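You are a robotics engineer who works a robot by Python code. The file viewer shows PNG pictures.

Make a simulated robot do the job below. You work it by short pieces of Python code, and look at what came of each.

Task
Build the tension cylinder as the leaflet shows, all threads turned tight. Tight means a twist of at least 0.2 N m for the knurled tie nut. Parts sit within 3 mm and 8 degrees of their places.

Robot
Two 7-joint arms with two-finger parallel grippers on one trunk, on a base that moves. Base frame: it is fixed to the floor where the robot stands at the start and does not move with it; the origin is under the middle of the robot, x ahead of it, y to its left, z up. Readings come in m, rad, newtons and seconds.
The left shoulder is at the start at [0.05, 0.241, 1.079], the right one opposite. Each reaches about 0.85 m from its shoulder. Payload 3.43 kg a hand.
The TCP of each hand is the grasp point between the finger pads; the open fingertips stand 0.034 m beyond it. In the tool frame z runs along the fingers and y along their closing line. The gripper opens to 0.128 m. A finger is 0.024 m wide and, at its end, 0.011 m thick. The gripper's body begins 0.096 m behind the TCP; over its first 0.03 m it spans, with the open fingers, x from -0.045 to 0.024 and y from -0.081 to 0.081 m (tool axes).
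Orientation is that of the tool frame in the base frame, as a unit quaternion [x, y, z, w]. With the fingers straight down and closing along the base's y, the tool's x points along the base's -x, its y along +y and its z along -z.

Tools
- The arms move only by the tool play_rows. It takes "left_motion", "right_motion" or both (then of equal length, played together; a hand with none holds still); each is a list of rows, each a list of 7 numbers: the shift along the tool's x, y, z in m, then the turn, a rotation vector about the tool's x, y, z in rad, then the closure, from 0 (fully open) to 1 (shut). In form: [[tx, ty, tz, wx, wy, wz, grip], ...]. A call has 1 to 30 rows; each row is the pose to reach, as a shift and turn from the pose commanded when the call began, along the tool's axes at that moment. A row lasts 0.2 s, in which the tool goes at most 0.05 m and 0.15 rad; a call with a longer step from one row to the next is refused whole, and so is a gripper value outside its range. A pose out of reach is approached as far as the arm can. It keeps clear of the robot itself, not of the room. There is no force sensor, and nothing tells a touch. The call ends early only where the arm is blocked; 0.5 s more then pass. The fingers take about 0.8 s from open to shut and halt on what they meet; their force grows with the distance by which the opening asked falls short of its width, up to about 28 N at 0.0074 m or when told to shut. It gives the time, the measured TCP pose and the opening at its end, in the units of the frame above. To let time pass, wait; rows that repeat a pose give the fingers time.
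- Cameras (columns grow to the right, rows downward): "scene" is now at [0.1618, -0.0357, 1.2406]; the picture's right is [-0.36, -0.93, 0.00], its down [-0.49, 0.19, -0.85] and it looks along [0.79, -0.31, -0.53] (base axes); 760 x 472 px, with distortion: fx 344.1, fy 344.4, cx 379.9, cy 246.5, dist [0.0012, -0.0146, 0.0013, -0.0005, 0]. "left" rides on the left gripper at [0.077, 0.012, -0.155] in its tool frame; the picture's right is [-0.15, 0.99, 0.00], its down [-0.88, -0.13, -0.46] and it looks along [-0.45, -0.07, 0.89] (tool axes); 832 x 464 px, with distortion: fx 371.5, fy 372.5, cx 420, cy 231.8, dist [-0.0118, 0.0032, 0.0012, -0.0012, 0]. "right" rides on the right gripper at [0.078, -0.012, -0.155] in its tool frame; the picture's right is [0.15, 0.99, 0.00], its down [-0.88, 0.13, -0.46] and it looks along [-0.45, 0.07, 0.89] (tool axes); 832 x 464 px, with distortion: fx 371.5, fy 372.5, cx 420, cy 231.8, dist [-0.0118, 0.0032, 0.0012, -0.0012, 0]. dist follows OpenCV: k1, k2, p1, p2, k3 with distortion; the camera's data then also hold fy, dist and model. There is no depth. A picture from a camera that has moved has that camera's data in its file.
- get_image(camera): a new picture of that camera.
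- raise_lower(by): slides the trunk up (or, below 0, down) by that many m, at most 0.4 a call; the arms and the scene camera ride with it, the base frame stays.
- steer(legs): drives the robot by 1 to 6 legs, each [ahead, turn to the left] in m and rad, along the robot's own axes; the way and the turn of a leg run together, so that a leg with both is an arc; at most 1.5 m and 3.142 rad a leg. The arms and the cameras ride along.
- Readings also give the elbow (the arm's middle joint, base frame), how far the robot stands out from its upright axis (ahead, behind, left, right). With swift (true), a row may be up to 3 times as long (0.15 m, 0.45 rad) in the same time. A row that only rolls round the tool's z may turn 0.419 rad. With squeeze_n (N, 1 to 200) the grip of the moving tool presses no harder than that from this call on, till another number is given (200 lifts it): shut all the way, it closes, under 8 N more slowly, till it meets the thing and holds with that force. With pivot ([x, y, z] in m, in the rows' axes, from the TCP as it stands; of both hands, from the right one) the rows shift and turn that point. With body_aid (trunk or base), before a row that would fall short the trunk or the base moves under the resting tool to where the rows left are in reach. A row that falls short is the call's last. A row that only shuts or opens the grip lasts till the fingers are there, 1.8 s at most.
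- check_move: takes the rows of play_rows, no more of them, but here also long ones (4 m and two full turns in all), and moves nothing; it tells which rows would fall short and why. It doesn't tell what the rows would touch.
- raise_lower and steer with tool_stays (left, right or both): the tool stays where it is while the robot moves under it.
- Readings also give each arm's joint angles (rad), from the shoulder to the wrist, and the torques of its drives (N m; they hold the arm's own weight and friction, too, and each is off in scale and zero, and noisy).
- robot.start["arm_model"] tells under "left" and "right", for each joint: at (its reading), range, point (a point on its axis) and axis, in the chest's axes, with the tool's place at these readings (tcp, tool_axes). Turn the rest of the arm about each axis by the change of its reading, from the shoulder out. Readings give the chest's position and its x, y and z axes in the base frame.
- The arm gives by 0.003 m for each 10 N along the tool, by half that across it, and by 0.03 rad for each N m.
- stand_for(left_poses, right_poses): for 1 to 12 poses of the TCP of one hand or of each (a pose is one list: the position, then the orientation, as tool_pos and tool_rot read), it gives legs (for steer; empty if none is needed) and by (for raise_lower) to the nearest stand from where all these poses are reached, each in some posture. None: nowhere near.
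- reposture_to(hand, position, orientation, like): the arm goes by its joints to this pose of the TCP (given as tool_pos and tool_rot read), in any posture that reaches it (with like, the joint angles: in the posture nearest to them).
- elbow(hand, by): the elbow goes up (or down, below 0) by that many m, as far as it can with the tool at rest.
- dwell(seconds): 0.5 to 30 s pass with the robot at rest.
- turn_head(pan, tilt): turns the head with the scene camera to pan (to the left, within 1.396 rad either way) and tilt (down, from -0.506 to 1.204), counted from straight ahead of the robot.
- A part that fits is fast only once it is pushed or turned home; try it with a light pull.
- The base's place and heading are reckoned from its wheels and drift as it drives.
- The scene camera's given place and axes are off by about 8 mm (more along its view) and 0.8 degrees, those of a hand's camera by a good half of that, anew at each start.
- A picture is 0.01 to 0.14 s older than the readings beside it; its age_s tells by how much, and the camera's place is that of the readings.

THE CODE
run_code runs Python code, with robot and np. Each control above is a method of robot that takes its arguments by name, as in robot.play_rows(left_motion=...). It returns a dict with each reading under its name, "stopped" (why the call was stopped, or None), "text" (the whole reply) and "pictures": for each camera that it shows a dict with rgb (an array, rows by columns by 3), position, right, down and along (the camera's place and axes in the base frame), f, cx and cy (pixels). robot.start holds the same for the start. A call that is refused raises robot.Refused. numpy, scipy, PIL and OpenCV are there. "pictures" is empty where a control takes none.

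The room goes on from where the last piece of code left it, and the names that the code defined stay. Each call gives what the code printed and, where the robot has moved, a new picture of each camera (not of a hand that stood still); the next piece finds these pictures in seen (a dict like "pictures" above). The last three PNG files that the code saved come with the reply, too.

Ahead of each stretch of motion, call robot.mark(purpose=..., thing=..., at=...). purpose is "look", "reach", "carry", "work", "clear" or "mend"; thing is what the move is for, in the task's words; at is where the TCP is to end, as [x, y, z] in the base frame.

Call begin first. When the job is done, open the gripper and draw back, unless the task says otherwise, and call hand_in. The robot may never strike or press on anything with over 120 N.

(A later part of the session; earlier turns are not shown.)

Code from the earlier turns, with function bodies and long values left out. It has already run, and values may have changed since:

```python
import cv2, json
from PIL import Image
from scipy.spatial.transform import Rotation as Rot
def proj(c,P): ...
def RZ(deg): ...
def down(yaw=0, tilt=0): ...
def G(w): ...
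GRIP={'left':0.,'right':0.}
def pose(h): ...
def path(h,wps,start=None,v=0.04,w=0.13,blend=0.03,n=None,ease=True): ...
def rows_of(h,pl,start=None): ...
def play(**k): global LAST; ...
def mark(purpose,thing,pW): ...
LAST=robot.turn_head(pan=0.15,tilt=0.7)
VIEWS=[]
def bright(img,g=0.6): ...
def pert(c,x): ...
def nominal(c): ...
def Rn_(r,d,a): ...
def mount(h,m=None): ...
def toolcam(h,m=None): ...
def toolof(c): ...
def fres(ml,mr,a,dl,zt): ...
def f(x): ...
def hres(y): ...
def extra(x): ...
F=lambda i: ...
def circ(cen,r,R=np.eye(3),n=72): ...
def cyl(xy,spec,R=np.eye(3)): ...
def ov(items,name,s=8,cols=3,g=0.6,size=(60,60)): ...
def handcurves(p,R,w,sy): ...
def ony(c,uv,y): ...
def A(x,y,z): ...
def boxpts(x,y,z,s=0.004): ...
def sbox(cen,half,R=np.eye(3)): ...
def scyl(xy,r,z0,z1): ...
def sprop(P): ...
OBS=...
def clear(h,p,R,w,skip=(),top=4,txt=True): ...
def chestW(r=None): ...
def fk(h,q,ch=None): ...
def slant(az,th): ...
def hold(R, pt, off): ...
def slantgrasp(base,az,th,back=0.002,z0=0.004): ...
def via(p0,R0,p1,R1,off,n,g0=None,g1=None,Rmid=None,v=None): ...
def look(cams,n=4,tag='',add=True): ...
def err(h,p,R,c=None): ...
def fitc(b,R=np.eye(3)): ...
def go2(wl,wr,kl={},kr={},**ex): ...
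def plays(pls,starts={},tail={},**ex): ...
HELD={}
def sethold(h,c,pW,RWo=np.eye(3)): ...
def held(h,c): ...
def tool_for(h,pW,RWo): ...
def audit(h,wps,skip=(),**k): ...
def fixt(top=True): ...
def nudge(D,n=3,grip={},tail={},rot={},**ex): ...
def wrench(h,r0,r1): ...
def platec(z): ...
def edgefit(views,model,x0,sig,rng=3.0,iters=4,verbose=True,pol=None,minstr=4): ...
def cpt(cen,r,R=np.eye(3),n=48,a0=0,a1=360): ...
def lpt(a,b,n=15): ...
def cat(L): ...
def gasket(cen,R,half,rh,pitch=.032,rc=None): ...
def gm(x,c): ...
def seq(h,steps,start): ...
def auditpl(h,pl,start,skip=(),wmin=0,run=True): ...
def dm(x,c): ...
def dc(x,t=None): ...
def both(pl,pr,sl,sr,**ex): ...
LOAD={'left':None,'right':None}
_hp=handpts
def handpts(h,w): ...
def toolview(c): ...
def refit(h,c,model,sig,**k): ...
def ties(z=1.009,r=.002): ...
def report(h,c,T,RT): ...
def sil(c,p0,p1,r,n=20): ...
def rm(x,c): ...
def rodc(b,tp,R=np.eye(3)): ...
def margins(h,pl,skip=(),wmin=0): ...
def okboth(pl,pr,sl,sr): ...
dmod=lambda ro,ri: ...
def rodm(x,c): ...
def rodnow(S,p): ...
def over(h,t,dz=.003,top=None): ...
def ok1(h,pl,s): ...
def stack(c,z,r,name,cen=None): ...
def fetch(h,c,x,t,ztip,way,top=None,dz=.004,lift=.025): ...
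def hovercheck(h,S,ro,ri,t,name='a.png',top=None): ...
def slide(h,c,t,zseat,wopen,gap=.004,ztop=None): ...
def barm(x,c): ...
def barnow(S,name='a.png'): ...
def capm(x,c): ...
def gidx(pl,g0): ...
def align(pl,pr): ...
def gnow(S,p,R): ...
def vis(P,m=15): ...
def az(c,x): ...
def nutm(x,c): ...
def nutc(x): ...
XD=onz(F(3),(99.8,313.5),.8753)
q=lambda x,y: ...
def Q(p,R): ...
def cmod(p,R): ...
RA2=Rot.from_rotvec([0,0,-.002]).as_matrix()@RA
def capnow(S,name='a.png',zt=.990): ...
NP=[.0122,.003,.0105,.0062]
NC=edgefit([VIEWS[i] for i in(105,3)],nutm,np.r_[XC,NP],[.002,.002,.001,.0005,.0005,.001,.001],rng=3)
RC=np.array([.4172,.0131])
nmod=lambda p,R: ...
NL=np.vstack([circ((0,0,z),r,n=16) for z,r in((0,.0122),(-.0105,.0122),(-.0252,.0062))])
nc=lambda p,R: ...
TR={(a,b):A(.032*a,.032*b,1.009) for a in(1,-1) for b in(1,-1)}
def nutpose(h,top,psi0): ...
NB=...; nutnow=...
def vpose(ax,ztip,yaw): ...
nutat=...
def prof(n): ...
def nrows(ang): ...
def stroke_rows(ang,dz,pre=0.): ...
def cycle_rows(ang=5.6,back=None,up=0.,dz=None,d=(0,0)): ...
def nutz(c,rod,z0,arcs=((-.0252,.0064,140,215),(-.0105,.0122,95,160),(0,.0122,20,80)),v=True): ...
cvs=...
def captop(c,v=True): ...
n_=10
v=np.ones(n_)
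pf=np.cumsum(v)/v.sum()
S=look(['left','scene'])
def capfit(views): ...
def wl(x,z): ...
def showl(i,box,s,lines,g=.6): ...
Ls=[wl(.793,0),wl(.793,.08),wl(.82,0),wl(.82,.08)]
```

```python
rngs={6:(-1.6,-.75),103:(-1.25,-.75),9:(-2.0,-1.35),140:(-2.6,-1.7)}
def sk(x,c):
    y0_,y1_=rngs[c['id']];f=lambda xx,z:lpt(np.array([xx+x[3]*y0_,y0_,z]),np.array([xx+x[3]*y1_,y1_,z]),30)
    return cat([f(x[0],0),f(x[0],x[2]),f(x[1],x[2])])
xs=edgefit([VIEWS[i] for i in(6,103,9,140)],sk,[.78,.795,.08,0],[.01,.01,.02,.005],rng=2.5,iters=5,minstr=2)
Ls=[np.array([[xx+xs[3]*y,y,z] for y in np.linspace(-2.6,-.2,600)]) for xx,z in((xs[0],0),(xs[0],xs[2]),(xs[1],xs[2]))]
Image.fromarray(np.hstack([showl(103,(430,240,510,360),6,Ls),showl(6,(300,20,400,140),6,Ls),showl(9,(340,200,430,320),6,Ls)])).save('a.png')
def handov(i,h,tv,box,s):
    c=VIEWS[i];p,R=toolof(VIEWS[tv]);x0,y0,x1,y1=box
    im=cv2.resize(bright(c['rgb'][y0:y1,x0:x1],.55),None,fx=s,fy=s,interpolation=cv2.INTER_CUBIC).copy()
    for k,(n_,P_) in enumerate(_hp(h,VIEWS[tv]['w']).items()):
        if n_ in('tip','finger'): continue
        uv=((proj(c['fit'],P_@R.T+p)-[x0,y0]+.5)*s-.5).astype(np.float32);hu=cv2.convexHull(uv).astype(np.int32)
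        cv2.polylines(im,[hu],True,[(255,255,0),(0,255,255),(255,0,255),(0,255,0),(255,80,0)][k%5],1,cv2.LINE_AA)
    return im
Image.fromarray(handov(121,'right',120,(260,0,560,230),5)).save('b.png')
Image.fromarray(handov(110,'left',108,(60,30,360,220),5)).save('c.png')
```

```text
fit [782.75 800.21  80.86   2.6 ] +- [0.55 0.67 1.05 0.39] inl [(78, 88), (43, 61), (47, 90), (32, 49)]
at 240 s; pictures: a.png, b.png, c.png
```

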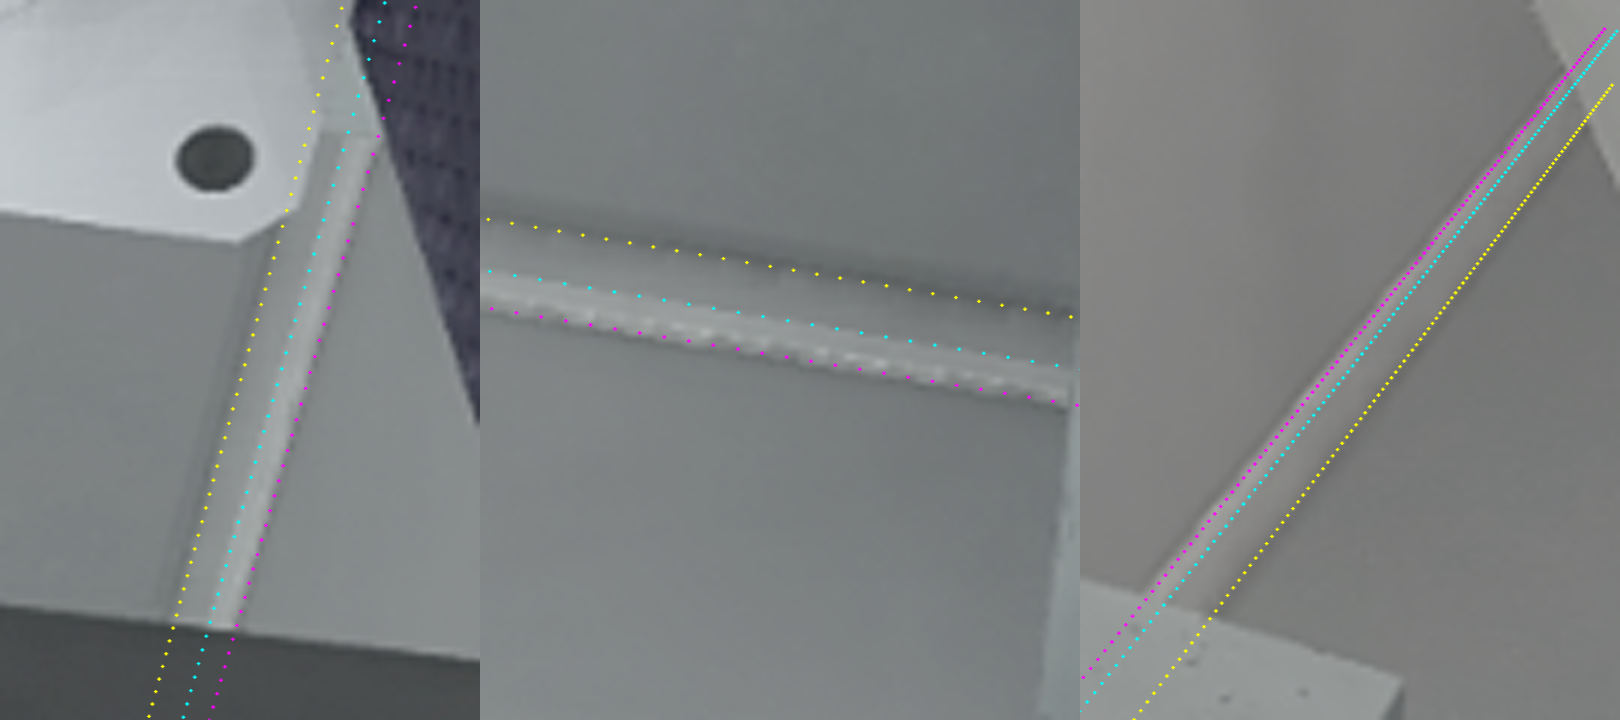

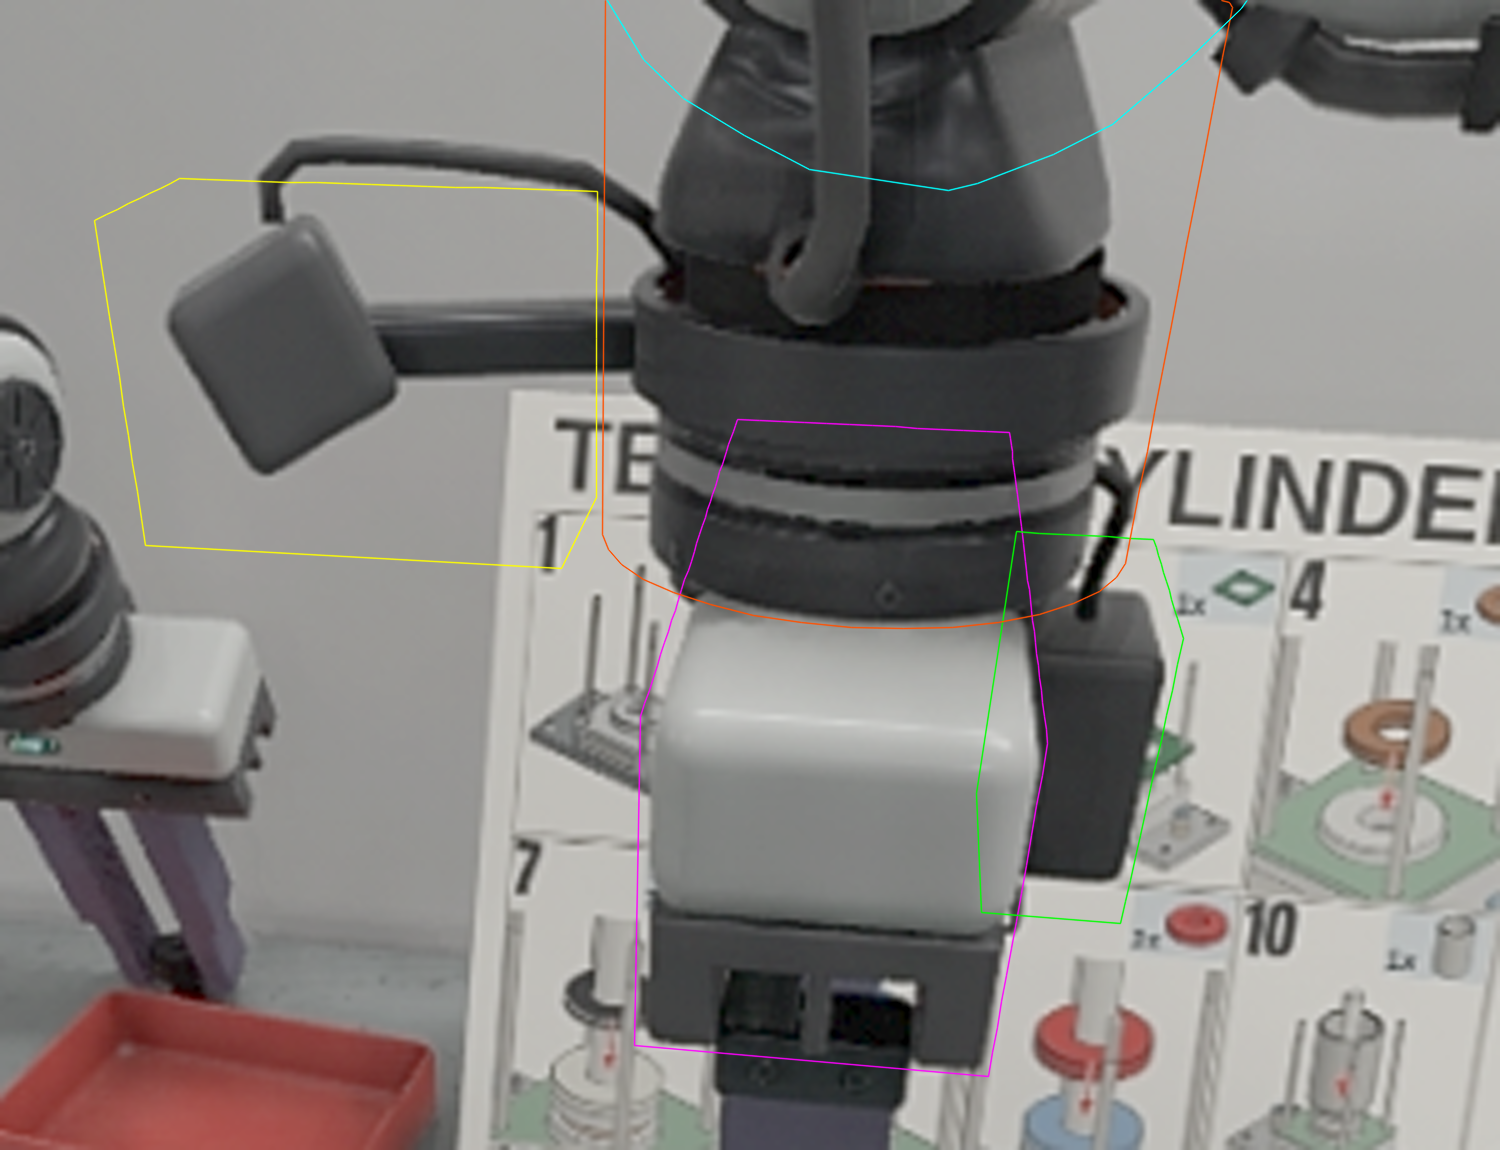

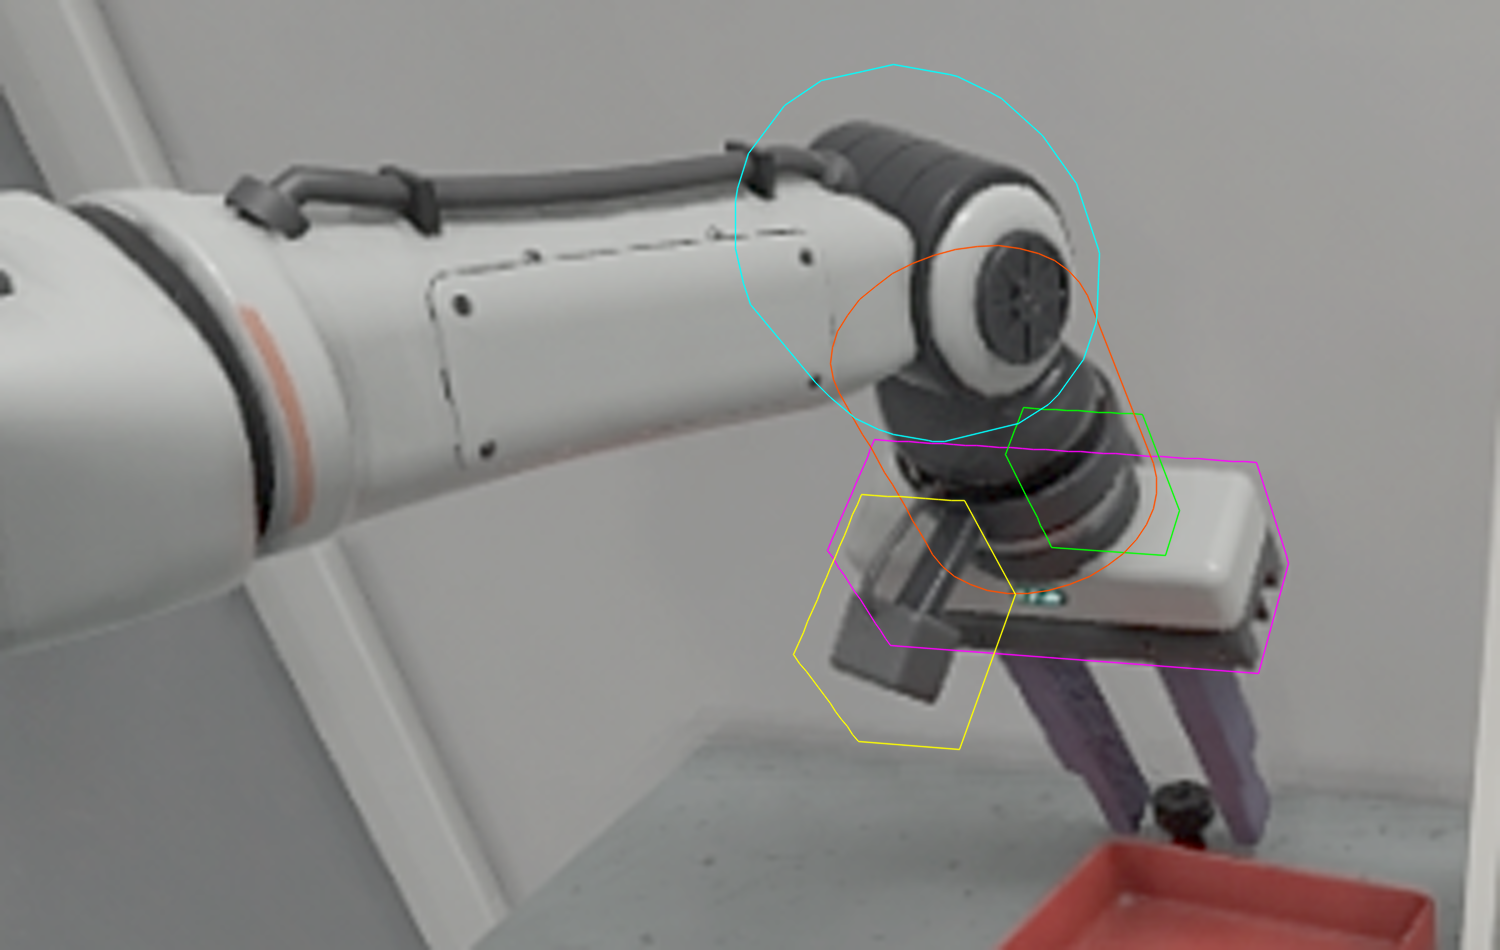

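```python
OBS['wall']=lambda P:0.798-P[:,0]
_hp0=_hp
def _hp(h,w):
    d=_hp0(h,w);pm,Rm=mount(h)
    d['cam']=np.vstack([boxpts((-.014,.014),(-.013,.013),(-.027,.001),.004)@Rm.T+pm,boxpts((.034,.07),(pm[1]-.006,pm[1]+.006),(-.172,-.16),.004)])
    d['flange']=np.vstack([circ((0,0,z),.035,n=36) for z in np.arange(-.2,-.14,.005)])
    t=np.random.RandomState(0).randn(300,3);d['wrist']=t/np.linalg.norm(t,axis=1)[:,None]*.043+[0,0,-.236]
    return d
def handov(i,h,tv,box,s):
    c=VIEWS[i];p,R=toolof(VIEWS[tv]);x0,y0,x1,y1=box
    im=cv2.resize(bright(c['rgb'][y0:y1,x0:x1],.55),None,fx=s,fy=s,interpolation=cv2.INTER_CUBIC).copy()
    D_=_hp(h,VIEWS[tv]['w']);pm,Rm=mount(h);D_['cam']=boxpts((-.014,.014),(-.013,.013),(-.027,.001),.004)@Rm.T+pm
    for k,(n_,P_) in enumerate(D_.items()):
        if n_ in('tip','finger'): continue
        uv=((proj(c['fit'],P_@R.T+p)-[x0,y0]+.5)*s-.5).astype(np.float32);hu=cv2.convexHull(uv).astype(np.int32)
        cv2.polylines(im,[hu],True,[(255,255,0),(0,255,255),(255,0,255),(0,255,0),(255,80,0)][k%5],1,cv2.LINE_AA)
    return im
Image.fromarray(np.hstack([handov(121,'right',120,(270,0,510,220),3),handov(160,'left',159,(260,0,500,220),3)])).save('a.png')
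NC=edgefit([VIEWS[i] for i in(105,108,3,131)],nutm,np.r_[NC[:2],.8753,NP],[.002,.002,.0002,.0003,.0005,.001,.001],rng=2.5)
OBS['nutC']=scyl(NC[:2],.0125,.85,.8753)
SH=np.array([.048,.241,1.087])
for az_ in(-40,-45,-50,-55,-60):
    for th in(40,45,50,55):
        R=slant(az_,th);p=hold(R,np.r_[NC[:2],.870],(0,0,.027));wr=p-.236*R[:,2]
        print(az_,th,'reach %.3f'%np.linalg.norm(wr-SH),clear('left',p,R,.04,skip=('nutC','table'),top=4))
```

```text
fit [754.81  30.87 875.38  12.21   2.47  10.28   5.51] +- [0.16 0.21 0.13 0.07 0.13 0.13 0.25] inl [(59, 87), (48, 82), (51, 89), (33, 80)]
-40 40 reach 0.586 wrist/card -2 flange/card 1 body/prop 7 tip/wall 13
-40 45 reach 0.572 flange/card -0 wrist/card 2 body/prop 7 tip/wall 13
-40 50 reach 0.560 flange/card 4 body/prop 8 wrist/card 11 tip/wall 13
-40 55 reach 0.550 flange/card 10 body/prop 12 cam/card 12 tip/wall 14
-45 40 reach 0.594 wrist/card 1 flange/card 8 tip/wall 12 body/prop 14
-45 45 reach 0.581 flange/card 10 wrist/card 11 tip/wall 12 body/prop 15
-45 50 reach 0.570 tip/wall 12 body/prop 16 flange/card 17 wrist/card 22
-45 55 reach 0.561 tip/wall 12 cam/card 18 body/prop 22 flange/card 24
-50 40 reach 0.604 tip/wall 11 wrist/card 11 flange/card 17 body/prop 21
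-50 45 reach 0.592 tip/wall 11 body/prop 22 wrist/card 22 flange/card 23
-50 50 reach 0.582 tip/wall 11 body/prop 25 finger/wall 27 cam/card 27
-50 55 reach 0.574 tip/wall 11 cam/card 25 finger/wall 28 bump/tray 29
-55 40 reach 0.614 tip/wall 10 finger/wall 20 wrist/card 23 body/wall 24
-55 45 reach 0.604 tip/wall 10 finger/wall 22 body/wall 29 body/prop 30
-55 50 reach 0.595 tip/wall 10 finger/wall 23 cam/card 33 finger/prop 33
-55 55 reach 0.588 tip/wall 11 finger/wall 25 bump/tray 30 cam/card 32
-60 40 reach 0.626 tip/wall 9 body/wall 16 finger/wall 17 wrist/card 34
-60 45 reach 0.617 tip/wall 10 finger/wall 19 body/wall 21 finger/prop 37
-60 50 reach 0.609 tip/wall 10 finger/wall 20 body/wall 25 finger/prop 36
-60 55 reach 0.603 tip/wall 10 finger/wall 22 body/wall 30 bump/tray 30
at 240 s; pictures: a.png
```

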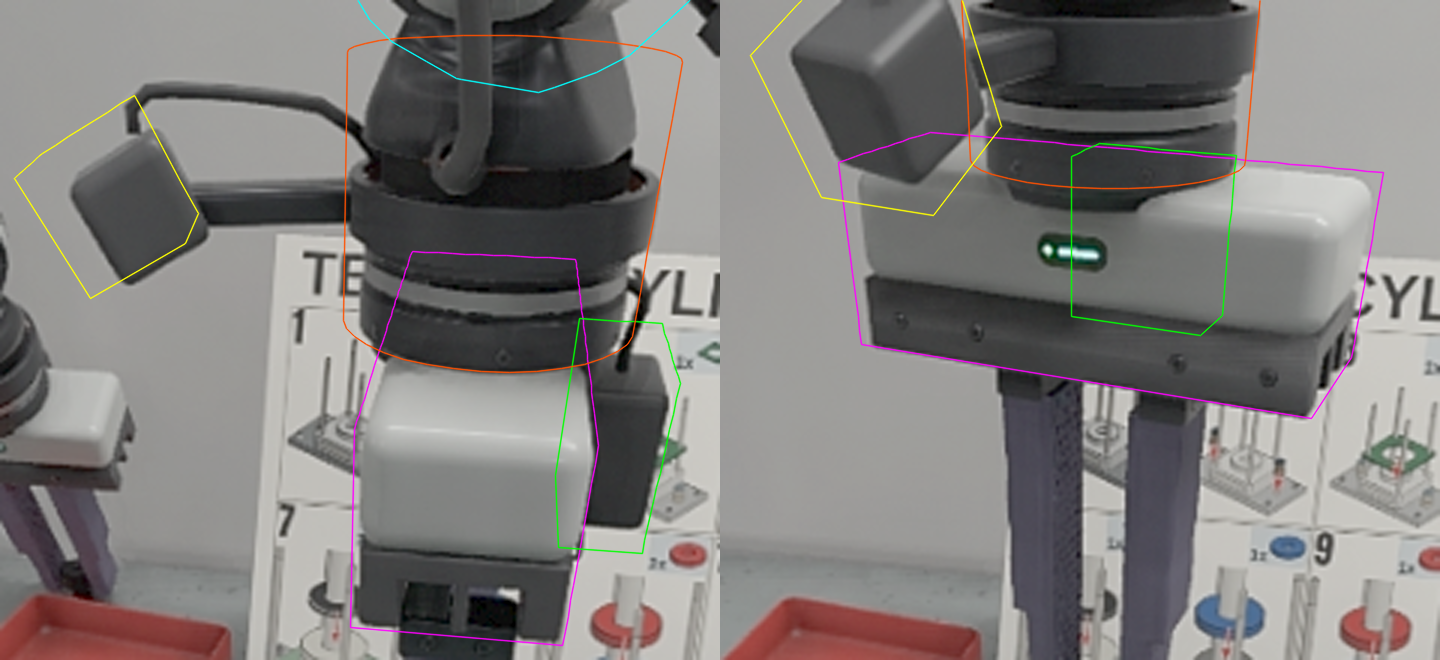

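```python
S=look(['left','right'])
OBS['nA']=scyl(TR[1,1][:2],.0122,.9905,1.016)
sl=toolof(S['left']);sr=toolof(S['right']);sethold('right',S['right'],NB[:3])
RsC=slant(-50,50);gC=hold(RsC,np.r_[NC[:2],.870],(0,0,.027));dC=np.array([np.cos(np.radians(-50)),np.sin(np.radians(-50)),0]);hC=gC-.042*dC+[0,0,.014]
Rl=RZ(63)@sl[1]
pl=[(sl[0]+[0,0,.0002*t],RZ(63*t)@sl[1],1.) for t in(.3,.68,1.)]
GRIP['left']=1.
pl+=seq('left',[('g',G(.034)),('m',[(sl[0]+[.001,.002,.022],None,None,.015),(np.array([.475,.14,1.075]),down(72,10),None,.035),(np.array([.56,.225,1.04]),down(100,28),G(.04),.035),(np.array([.655,.185,.955]),down(124,46),None,.035),(hC+[-.016,.03,.01],RsC,None,.025),(hC,RsC,None,.014)],dict(blend=.025,w=.14))],(pl[-1][0],Rl))
pN,RN=nutpose('right',TR[-1,-1]+[0,0,.0252+.004],40)
pr=path('right',[(sr[0]+[-.005,0,.02],None,None,.008),(sr[0]+[-.06,-.004,.07],None,None,.025),(np.array([.47,-.36,1.03]),down(2,-25),None,.04),(pN+[.005,-.10,.025],down(24,-25),None,.04),(pN+[0,-.02,.017],RN,None,.025),(pN+[0,0,.011],RN,None,.012),(pN,RN,None,.005)],start=sr,blend=.02)
pr=[(sr[0],sr[1],1.)]*4+pr
margins('left',pl[3:],skip=('tie2',));margins('left',pl[7:]);margins('right',pr,skip=('table',),wmin=.024);margins('right',pr[6:-3],skip=('table',),wmin=.024)
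print(len(pl),len(pr))
for i in range(0,max(len(pl),len(pr)),3): print(i,pl[min(i,len(pl)-1)][0],pr[min(i,len(pr)-1)][0])
if max(len(pl),len(pr))<=30: okboth(pl,pr,sl,sr)
```

```text
{'left': 161, 'right': 162}
view 161 left n 333 / 340 rms px 0.19 dpos mm [ 0.  -0.3  1.2] drot mrad [ 0.2  1.  -1.3]
  tool by camera [0.4496 0.0449 1.0403] minus reading [-0.1 -1.1  0.6] [ 1.2 -0.6 -1.1]
view 162 right n 110 / 115 rms px 0.32 dpos mm [-0.3 -0.4  0.5] drot mrad [-0.8  0.  -2.1]
  tool by camera [ 0.6982 -0.4033  0.894 ] minus reading [-1.4 -0.2  0.9] [-1.6 -1.4 -0.4]
right in hand [-2.6046 -0.0517 21.6576]
left 22 rows: body/card 4@21 tip/nA 5@1 cam/card 7@21 tip/cap 16@0 tip/yellow 20@0 tip/table 20@21
left 18 rows: body/card 4@17 cam/card 7@17 tip/table 20@17 tip/nutC 26@17 tip/nA 32@0 tip/prop 32@17
right 30 rows: load/tie0 5@29 tip/tie0 16@29 load/yellow 21@29 tip/yellow 23@29 body/card 23@6 load/cap 23@29
right 21 rows: load/tie0 15@20 body/card 23@0 tip/tie0 25@20 tip/prod 26@20 load/yellow 26@20 load/prod 27@20
25 30
0 [0.4496 0.0449 1.0404] [ 0.6982 -0.4033  0.894 ]
3 [0.4496 0.0449 1.0405] [ 0.6982 -0.4033  0.894 ]
6 [0.4561 0.068  1.0652] [ 0.6932 -0.4034  0.9112]
9 [0.4848 0.1489 1.0707] [ 0.6469 -0.4067  0.956 ]
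12 [0.5447 0.2097 1.0463] [ 0.5503 -0.3826  0.9985]
15 [0.6146 0.202  0.9911] [ 0.4605 -0.3348  1.0356]
18 [0.6696 0.1594 0.9403] [ 0.42   -0.2281  1.0592]
21 [0.7002 0.1057 0.9108] [ 0.382  -0.1237  1.0807]
24 [0.7145 0.0789 0.9014] [ 0.3769 -0.0522  1.074 ]
27 [0.7145 0.0789 0.9014] [ 0.3764 -0.0264  1.0627]
every row is in reach
at 240 s; pictures: scene
```

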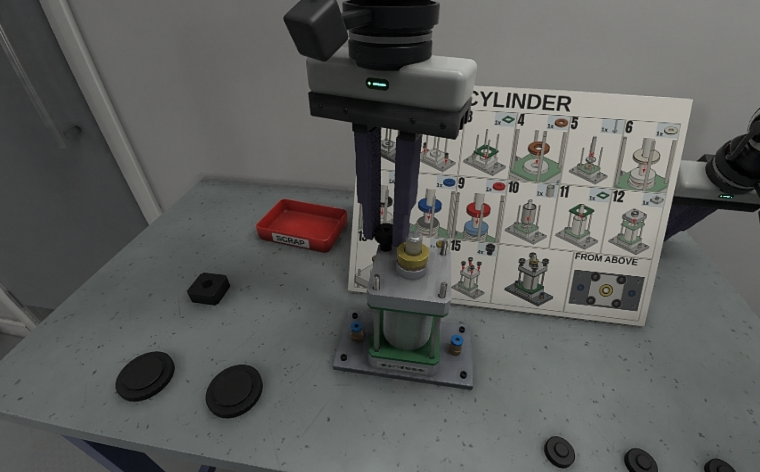

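```python
hC=gC+[-.004,.010,.027]
pl=[(sl[0]+[0,0,.0002*t],RZ(63*t)@sl[1],1.) for t in(.3,.68,1.)]
pl+=seq('left',[('g',G(.034)),('m',[(sl[0]+[.001,.002,.022],None,None,.015),(np.array([.475,.14,1.075]),down(72,10),None,.035),(np.array([.57,.215,1.04]),down(100,28),G(.04),.035),(np.array([.69,.17,.96]),down(124,46),None,.035),(hC+[-.008,.035,.008],RsC,None,.025),(hC,RsC,None,.014)],dict(blend=.025,w=.14))],(pl[-1][0],Rl))
margins('left',pl[7:]);print(len(pl))
m=min(clear('left',p,R,.04,txt=False)[0][0] for p,R,g in pl[7:])
if m>.011 and okboth(pl,pr,sl,sr):
    mark('carry','knurled tie nut',pN);both(pl,pr,sl,sr)
    S=look(['left','right','scene']);err('left',hC,RsC,S['left'])
    hp,hR=refit('right',S['right'],lambda p,R:cat([cpt(p,.0122,R),cpt(p,.003,R,16),cpt(p-R[:,2]*.0252,.0066,R,12,120,240),cpt(p-R[:,2]*.0107,.0122,R,16,120,240)]),[.001,.001,.001,.01,.01,.0001],rng=3);HELD['right']=(hp,hR)
    nutnow('right',S,(-1,-1));capfit([S['right'],S['scene']])
    NC=edgefit([S['left'],VIEWS[105],VIEWS[108]],nutm,np.r_[NC[:2],.8753,NP],[.002,.002,.0002,.0003,.0005,.001,.001],rng=2.5)
    xc=edgefit([S['left']],nutm,np.r_[NC[:2],.8753,NP],[.002,.002,.0001,.0003,.0005,.001,.001],rng=2.5)
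    ov([(S['left'],NC[:3]-[0,0,.008],nutc(NC))],'b.png',s=8,size=(76,76),g=.35)
```

```text
left 19 rows: body/card 10@15 cam/card 11@16 tip/nutC 12@18 tip/wall 15@18 flange/card 28@18 tip/nA 30@0
26
at 240 s; pictures: none, as the robot has not moved
```

```python
hC=gC+[-.003,.012,.022]
pl=[(sl[0]+[0,0,.0002*t],RZ(63*t)@sl[1],1.) for t in(.3,.68,1.)]
pl+=seq('left',[('g',G(.034)),('m',[(sl[0]+[.001,.002,.022],None,None,.015),(np.array([.475,.14,1.075]),down(72,10),None,.035),(np.array([.57,.215,1.04]),down(100,28),G(.04),.035),(np.array([.70,.175,.945]),down(124,46),None,.035),(hC+[-.003,.035,.001],RsC,None,.025),(hC,RsC,None,.014)],dict(blend=.025,w=.14))],(pl[-1][0],Rl))
margins('left',pl[7:]);print(len(pl))
m=min(d for p,R,g in pl[7:] for d,n_,o in clear('left',p,R,.04,txt=False)[:3] if o!='nutC')
if m>.012 and okboth(pl,pr,sl,sr):
    mark('carry','knurled tie nut',pN);both(pl,pr,sl,sr)
    S=look(['left','right','scene']);err('left',hC,RsC,S['left'])
    hp,hR=refit('right',S['right'],lambda p,R:cat([cpt(p,.0122,R),cpt(p,.003,R,16),cpt(p-R[:,2]*.0252,.0066,R,12,120,240),cpt(p-R[:,2]*.0107,.0122,R,16,120,240)]),[.001,.001,.001,.01,.01,.0001],rng=3);HELD['right']=(hp,hR)
    nutnow('right',S,(-1,-1));capfit([S['right'],S['scene']])
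    NC=edgefit([S['left'],VIEWS[105],VIEWS[108]],nutm,np.r_[NC[:2],.8753,NP],[.002,.002,.0002,.0003,.0005,.001,.001],rng=2.5)
    xc=edgefit([S['left']],nutm,np.r_[NC[:2],.8753,NP],[.002,.002,.0001,.0003,.0005,.001,.001],rng=2.5)
    ov([(S['left'],NC[:3]-[0,0,.008],nutc(NC))],'b.png',s=8,size=(76,76),g=.35)
```

```text
left 19 rows: tip/nutC 8@18 tip/wall 14@18 cam/card 15@18 body/card 19@16 tip/table 28@18 tip/nA 31@0
26
every row is in reach
left W [0.7391 0.0586 0.9087] ypr [129.37  50.09  -0.26] w 0.0402 q [1.658, 0.298, -1.92, 0.805, 2.396, -0.641, 2.417] tau [17.23, 1.68, 5.27, -2.28, 0.22, 0.69, -0.03] stopped None chest 1.0876
right W [ 0.3761 -0.0262  1.0587] ypr [ 39.66 -24.94   0.22] w 0.0234 q [2.204, 0.559, -1.571, 2.061, -1.258, 1.314, -2.285] tau [9.76, -0.28, 6.78, -3.22, -0.51, -0.2, 0.01] stopped None chest 1.0876
{'left': 163, 'right': 164, 'scene': 165}
view 163 left n 38 / 53 rms px 0.29 dpos mm [-1.3 -0.8  1.7] drot mrad [ 0.3 -0.8 -1.9]
  tool by camera [0.7382 0.0575 0.9102] minus reading [-0.9 -1.   1.5] [ 3.2 -0.1 -0.4]
view 164 right n 164 / 177 rms px 0.15 dpos mm [-0.5 -2.1 -0.1] drot mrad [ 0.7 -0.7  0.3]
  tool by camera [ 0.3773 -0.0279  1.0592] minus reading [ 1.2 -1.7  0.5] [1.6 1.3 1.6]
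view 165 scene n 404 / 407 rms px 0.14 dpos mm [ 0.2 -0.2  0.1] drot mrad [-0.1 -0.1  0.3]
left err mm [-0.4 -1.2  0.8] mrad [ 3.9 -3.4 -8. ]
fit [-0.3   0.12  0.57 -4.46 17.26  0.  ] +- [0.44 0.09 0.39 6.96 6.08 0.1 ] inl [(57, 90)]
right nut bottom minus rod top mm [ 0.14 -1.74  7.05] axis mrad [14.8  7.7]
fit [417.05  12.89 991.24   4.66  -0.58  -6.89] +- [0.2  0.13 0.23 3.71 3.67 3.16] inl [(54, 64), (60, 85)]
   corners z {(1, 1): 991.41, (1, -1): 991.11, (-1, 1): 991.37, (-1, -1): 991.08}
fit [754.97  30.63 875.37  12.2    3.04  10.49   6.04] +- [0.07 0.08 0.08 0.05 0.09 0.13 0.15] inl [(52, 80), (53, 88), (50, 86)]
fit [755.07  30.62 875.3   12.14   3.16  11.     7.11] +- [0.08 0.08 0.1  0.06 0.1  0.44 0.18] inl [(61, 86)]
at 246 s; pictures: scene, right, left, a.png, b.png
```

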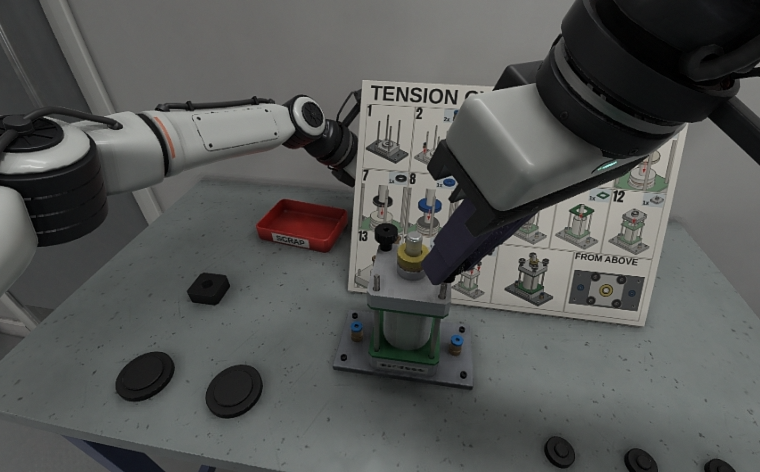

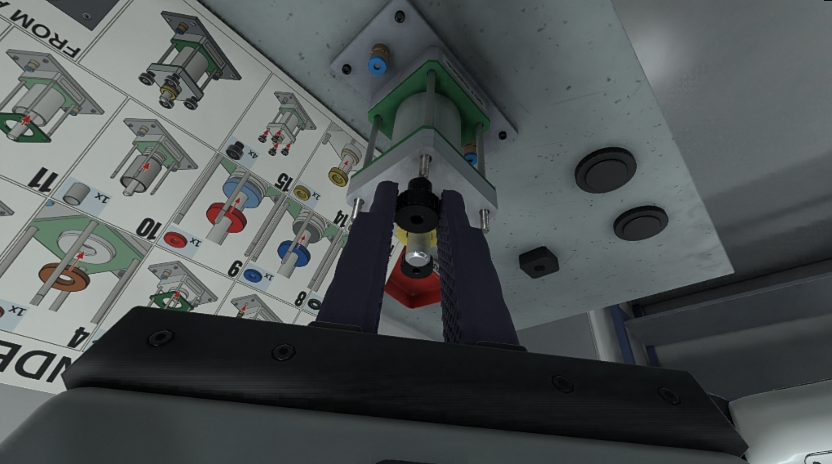

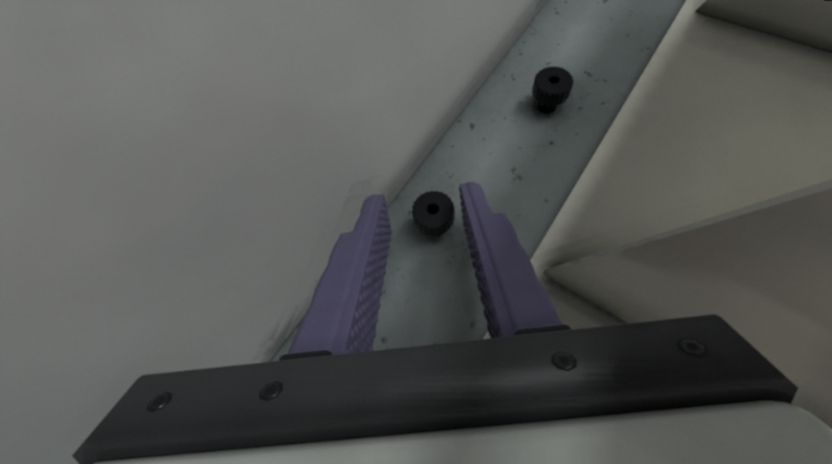

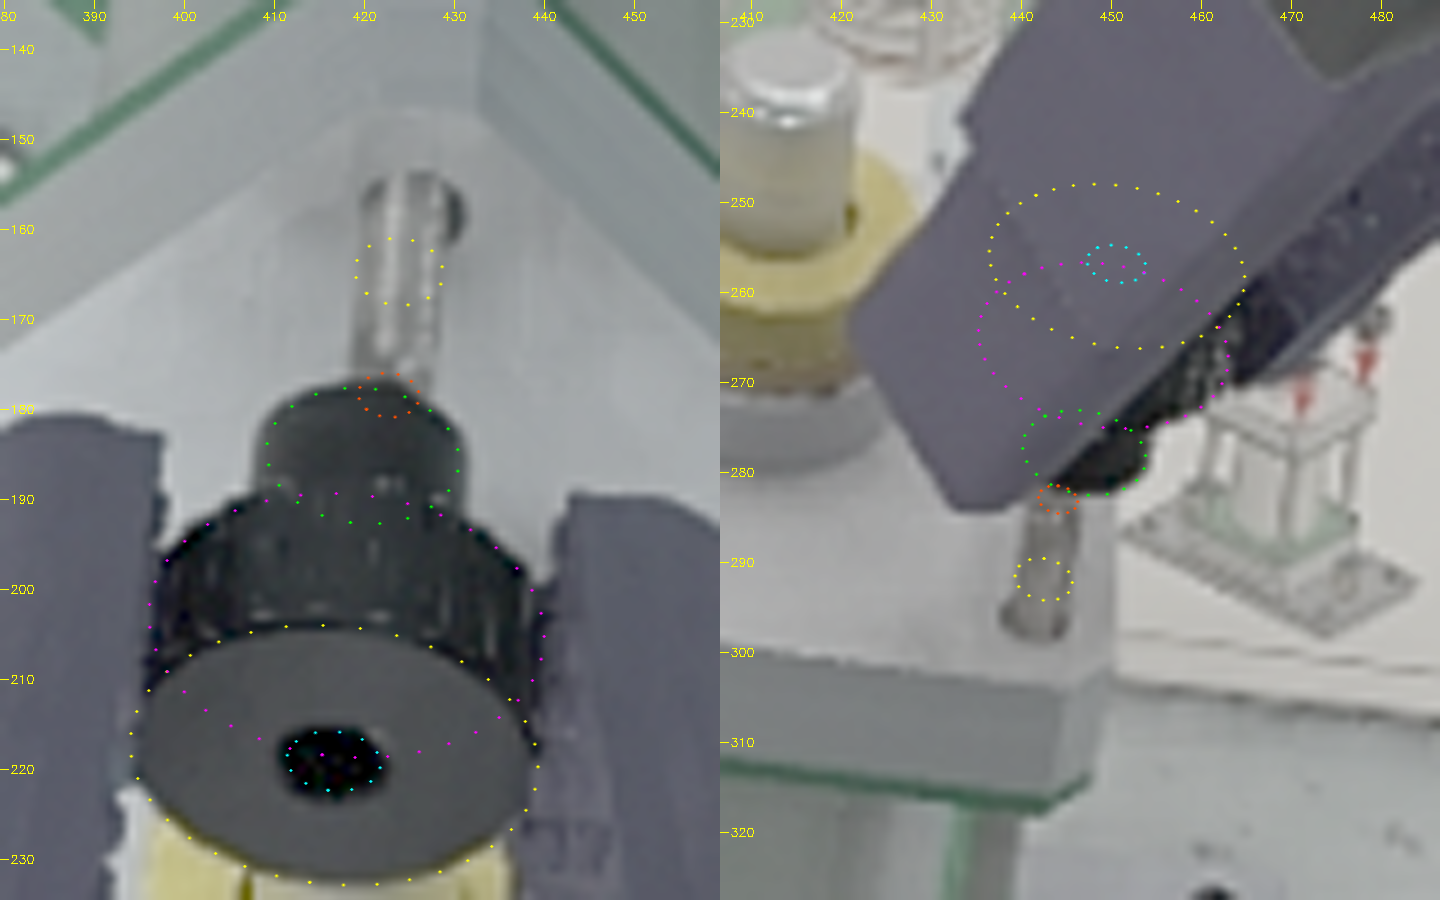

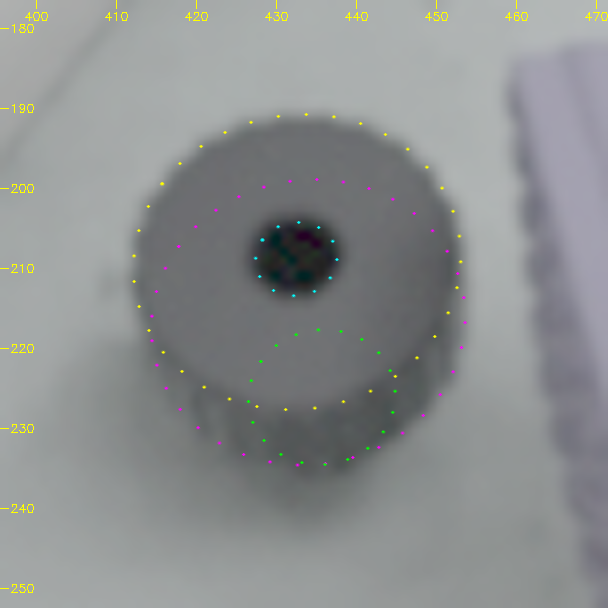

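```python
ND=edgefit([S['left'],VIEWS[3]],nutm,np.r_[XD[:2],.8753,NP],[.002,.002,.0002,.0003,.0005,.001,.001],rng=3)
ov([(S['left'],ND[:3]-[0,0,.008],nutc(ND))],'b.png',s=8,size=(76,76),g=.35)
REFR=LAST
sl=toolof(S['left']);sr=toolof(S['right'])
gC=hold(RsC,np.r_[xc[:2],.870],(0,0,.027))
pl=seq('left',[('m',[(gC+[0,.001,.016],RsC,None,.006),(gC,RsC,None,.006)],dict(blend=.004)),('g',1.)],sl)
d=np.array([-.0003,.0016,0])
pr=path('right',[(sr[0]+d+[0,0,-.003],None,None,.0012),(sr[0]+d+[0,0,-.012],None,None,.0025)],start=sr,ease=False,blend=0)
margins('left',pl[:-1]);print(len(pl),len(pr))
while len(pl)-1<len(pr): pl.insert(-1,pl[-2])
if okboth(pl,pr,sl,sr):
    mark('carry','knurled tie nut',pr[-1][0]);both(pl,pr,sl,sr)
    S=look(['left','right','scene']);nutnow('right',S,(-1,-1));print(wrench('right',REFR,LAST));err('left',gC,RsC,S['left'])
```

```text
fit [738.63 -92.23 875.21  12.     2.74  10.85   6.33] +- [0.1  0.2  0.18 0.07 0.13 0.23 0.24] inl [(64, 86), (50, 91)]
left 7 rows: tip/table 6@6 tip/nutC 6@2 tip/wall 11@3 cam/card 14@0 body/card 21@0 body/prop 25@6
8 7
every row is in reach
left W [0.7425 0.0476 0.8863] ypr [130.41  49.66   0.28] w 0.0237 q [1.606, 0.251, -1.908, 0.744, 2.388, -0.627, 2.41] tau [17.69, 1.8, 4.77, -1.62, 0.21, 0.76, 0.02] stopped None chest 1.0858
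right W [ 0.3767 -0.0246  1.0472] ypr [ 39.66 -24.94   0.22] w 0.0234 q [2.203, 0.557, -1.604, 2.082, -1.279, 1.281, -2.271] tau [9.11, 0.18, 6.66, -2.9, -0.56, -0.26, -0.03] stopped None chest 1.0858
{'left': 166, 'right': 167, 'scene': 168}
view 166 left n 35 / 45 rms px 0.25 dpos mm [ 0.5 -0.6 -0.1] drot mrad [-0.5  3.7 -2.1]
  tool by camera [0.7419 0.0462 0.8867] minus reading [-0.6 -1.4  0.4] [-0.2  1.3 -3.6]
view 167 right n 174 / 192 rms px 0.17 dpos mm [ 1.1 -0.5 -0.7] drot mrad [ 0.5 -1.8  0.9]
  tool by camera [ 0.3776 -0.0264  1.0469] minus reading [ 1.  -1.8 -0.3] [1.5 1.7 1.6]
view 168 scene n 416 / 422 rms px 0.14 dpos mm [ 0.1 -0.1  0. ] drot mrad [-0.1 -0.5  0.3]
right nut bottom minus rod top mm [ 0.42 -0.21 -5.28] axis mrad [15.2  7.8]
[ 0.3687  0.0931 -0.9765  0.0678 -0.0168  0.0656]
left err mm [ 0.1 -0.2 -0.6] mrad [ 2.4  7.5 -0.1]
at 249 s; pictures: scene, right, left, b.png, a.png
```

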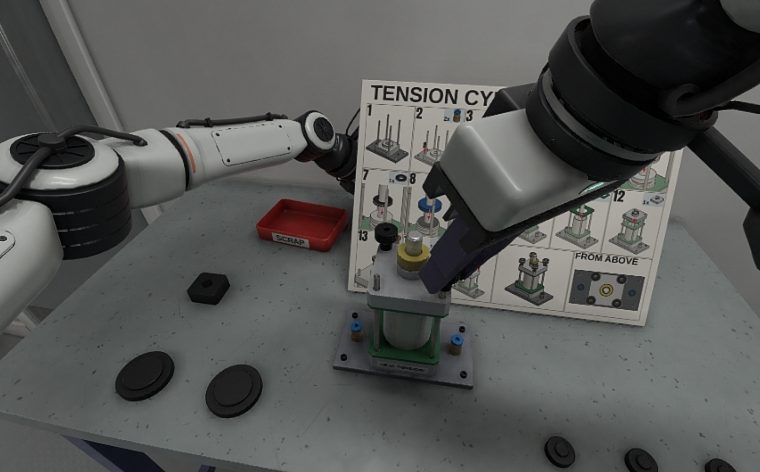

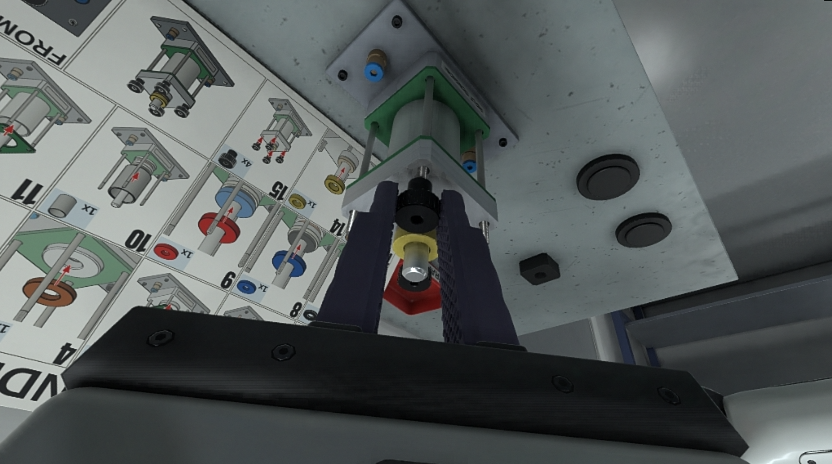

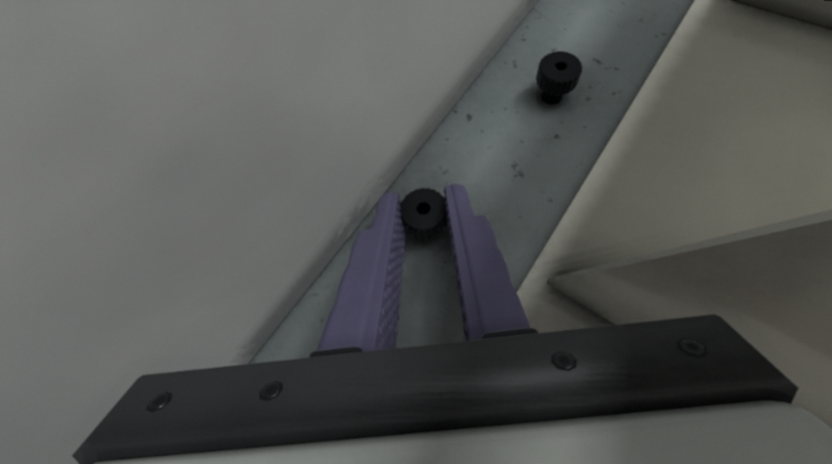

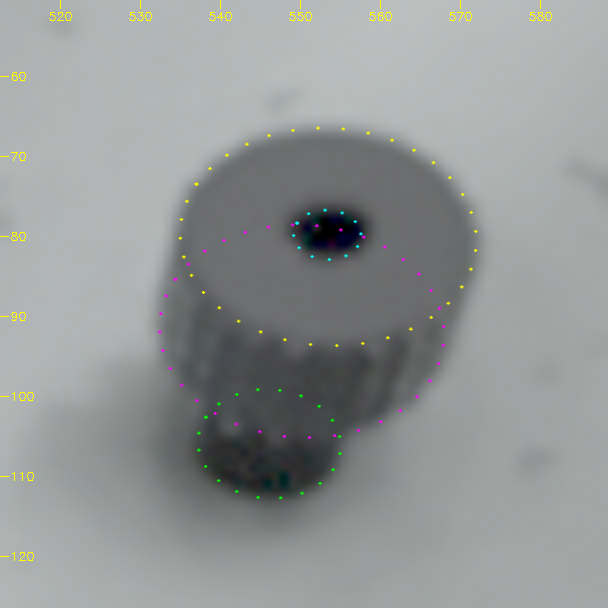

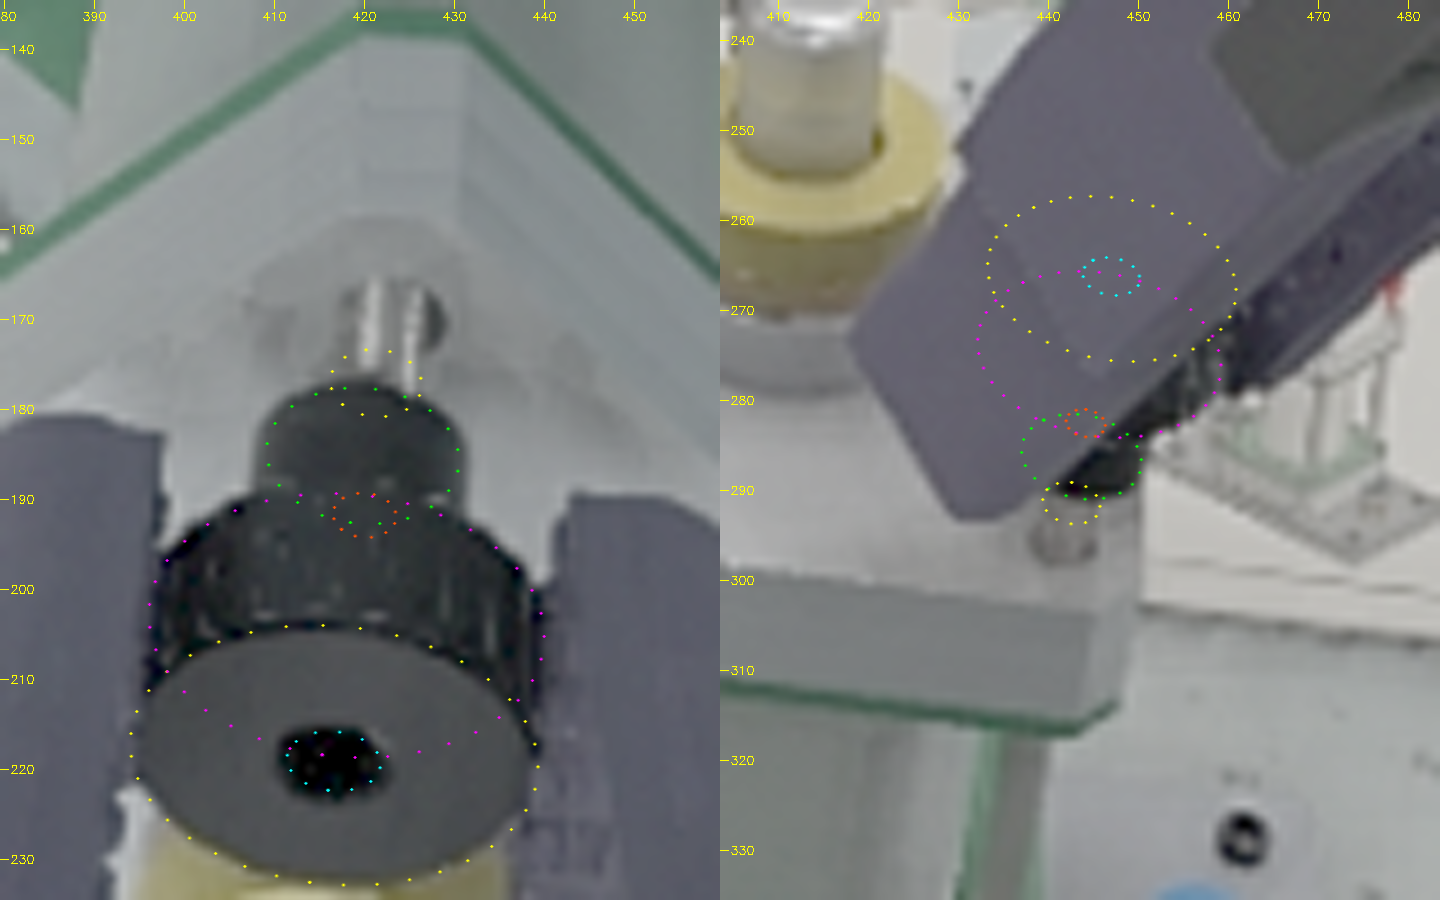

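```python
sethold('left',S['left'],np.r_[xc[:2],.8753]);LOAD['left']=NL;OBS.pop('nutC',None)
ND=edgefit([S['left'],VIEWS[163],VIEWS[3]],nutm,ND,[.002,.002,.0002,.0003,.0005,.001,.001],rng=2);OBS['nutD']=scyl(ND[:2],.0125,.85,.8753)
LOAD['right']=None
def upright(h,c,rod,drop,yaw0,tilt0,yaw1,nt=4,ztop=1.0197):
    s=toolof(c);ax=TR[rod][:2];p1=s[0]+[0,0,-drop];pn=held(h,c)[0];p1[:2]+=(ax-pn[:2])*.5
    pl=[(s[0]+(p1-s[0])*t,s[1],1.) for t in(.25,.55,.83,1.)];go=G(.029);pl.append((p1,s[1],go))
    a0=p1+s[1]@[0,0,.027];a1=np.r_[ax,ztop-.002];ya=yaw0+np.sign(yaw1-yaw0)*min(abs(yaw1-yaw0),3.*nt)
    v=np.ones(nt);v[0]=v[-1]=.75;ts=np.cumsum(v)/v.sum()
    for t in ts:
        R=down(yaw0+(ya-yaw0)*t,tilt0*(1-t));pl.append((a0+(a1-a0)*t-R@[0,0,.027],R,go))
    pg=pl[-1][0];k=int(np.ceil(abs(yaw1-ya)/20))
    for y in np.linspace(ya,yaw1,k+1)[1:]: pl.append((pg,down(y),go))
    return s,pl
sr,pr=upright('right',S['right'],(-1,-1),.0105,40,-25,70)
margins('right',pr,skip=('tie0',),wmin=.0235)
t=robot.check_move(right_motion=rows_of('right',pr+[(pr[-1][0],down(y),1.) for y in np.linspace(70,70-321,15)[1:]],sr))['text'];print(t)
if t.startswith('every'):
    mark('carry','knurled tie nut',pr[-1][0]);plays({'right':pr},{'right':sr})
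    S=look(['right','scene']);err('right',pr[-1][0],pr[-1][1],S['right']);xn=nutat('right',S,(-1,-1),1.0195,sig=.001)
```

```text
left in hand [ 4.5208 -0.1052 22.9834]
fit [738.67 -92.32 875.13  12.02   2.79  11.05   6.68] +- [0.07 0.19 0.18 0.05 0.08 0.18 0.19] inl [(62, 88), (66, 86), (45, 91)]
right 10 rows: tip/cap 11@3 tip/yellow 13@9 tip/bush 15@9 tip/capboss 16@9 tip/prod 21@9
right hand would fall short: row 20, 21, 22, 23, 24 (row 20: joint 7 at its end (1 is at the shoulder); short by 0.001 m and 2.094 rad; another posture of the arm reaches the last pose; with body_aid the robot looks for a place from which the rows are in reach)
at 249 s; pictures: scene
```

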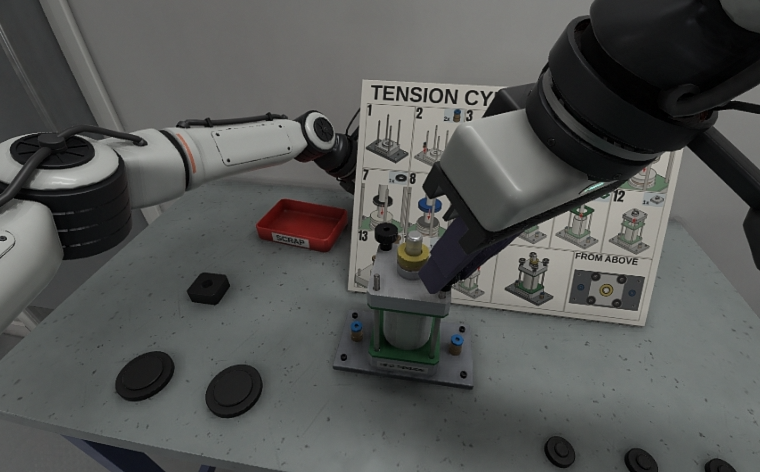

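```python
if ok1('right',pr,sr):
    mark('carry','knurled tie nut',pr[-1][0]);plays({'right':pr},{'right':sr})
    S=look(['right','scene']);err('right',pr[-1][0],pr[-1][1],S['right']);xn=nutat('right',S,(-1,-1),1.0195,sig=.001)
    print(robot.check_move(right_motion=stroke_rows(5.6,.001,.0015))['text'])
```

```text
every row is in reach
right W [ 0.3851 -0.017   1.0435] ypr [70.31  0.04 -0.11] w 0.0293 q [2.091, 0.272, -1.573, 1.628, -1.063, 1.677, -2.986] tau [11.79, 1.26, 6.63, -1.6, -0.25, -0.01, 0.06] stopped None chest 1.088
{'right': 169, 'scene': 170}
view 169 right n 120 / 126 rms px 0.11 dpos mm [ 2.6 -2.1  1.6] drot mrad [-0.8  0.2 -0.3]
  tool by camera [ 0.3857 -0.0182  1.0443] minus reading [ 0.5 -1.3  0.8] [-0.1  1.4  2.1]
view 170 scene n 407 / 417 rms px 0.15 dpos mm [ 0.2 -0.3  0. ] drot mrad [ 0.1 -0.3  0.3]
right err mm [ 0.4  0.8 -0.4] mrad [-1.4 -0.1  7.5]
fit [ 385.4   -19.14 1020.68] +- [0.1  0.25 0.55] inl [(33, 56)]
nut in tool [ 0.91 -0.04 23.65]
every row is in reach
at 252 s; pictures: scene, right, a.png
```

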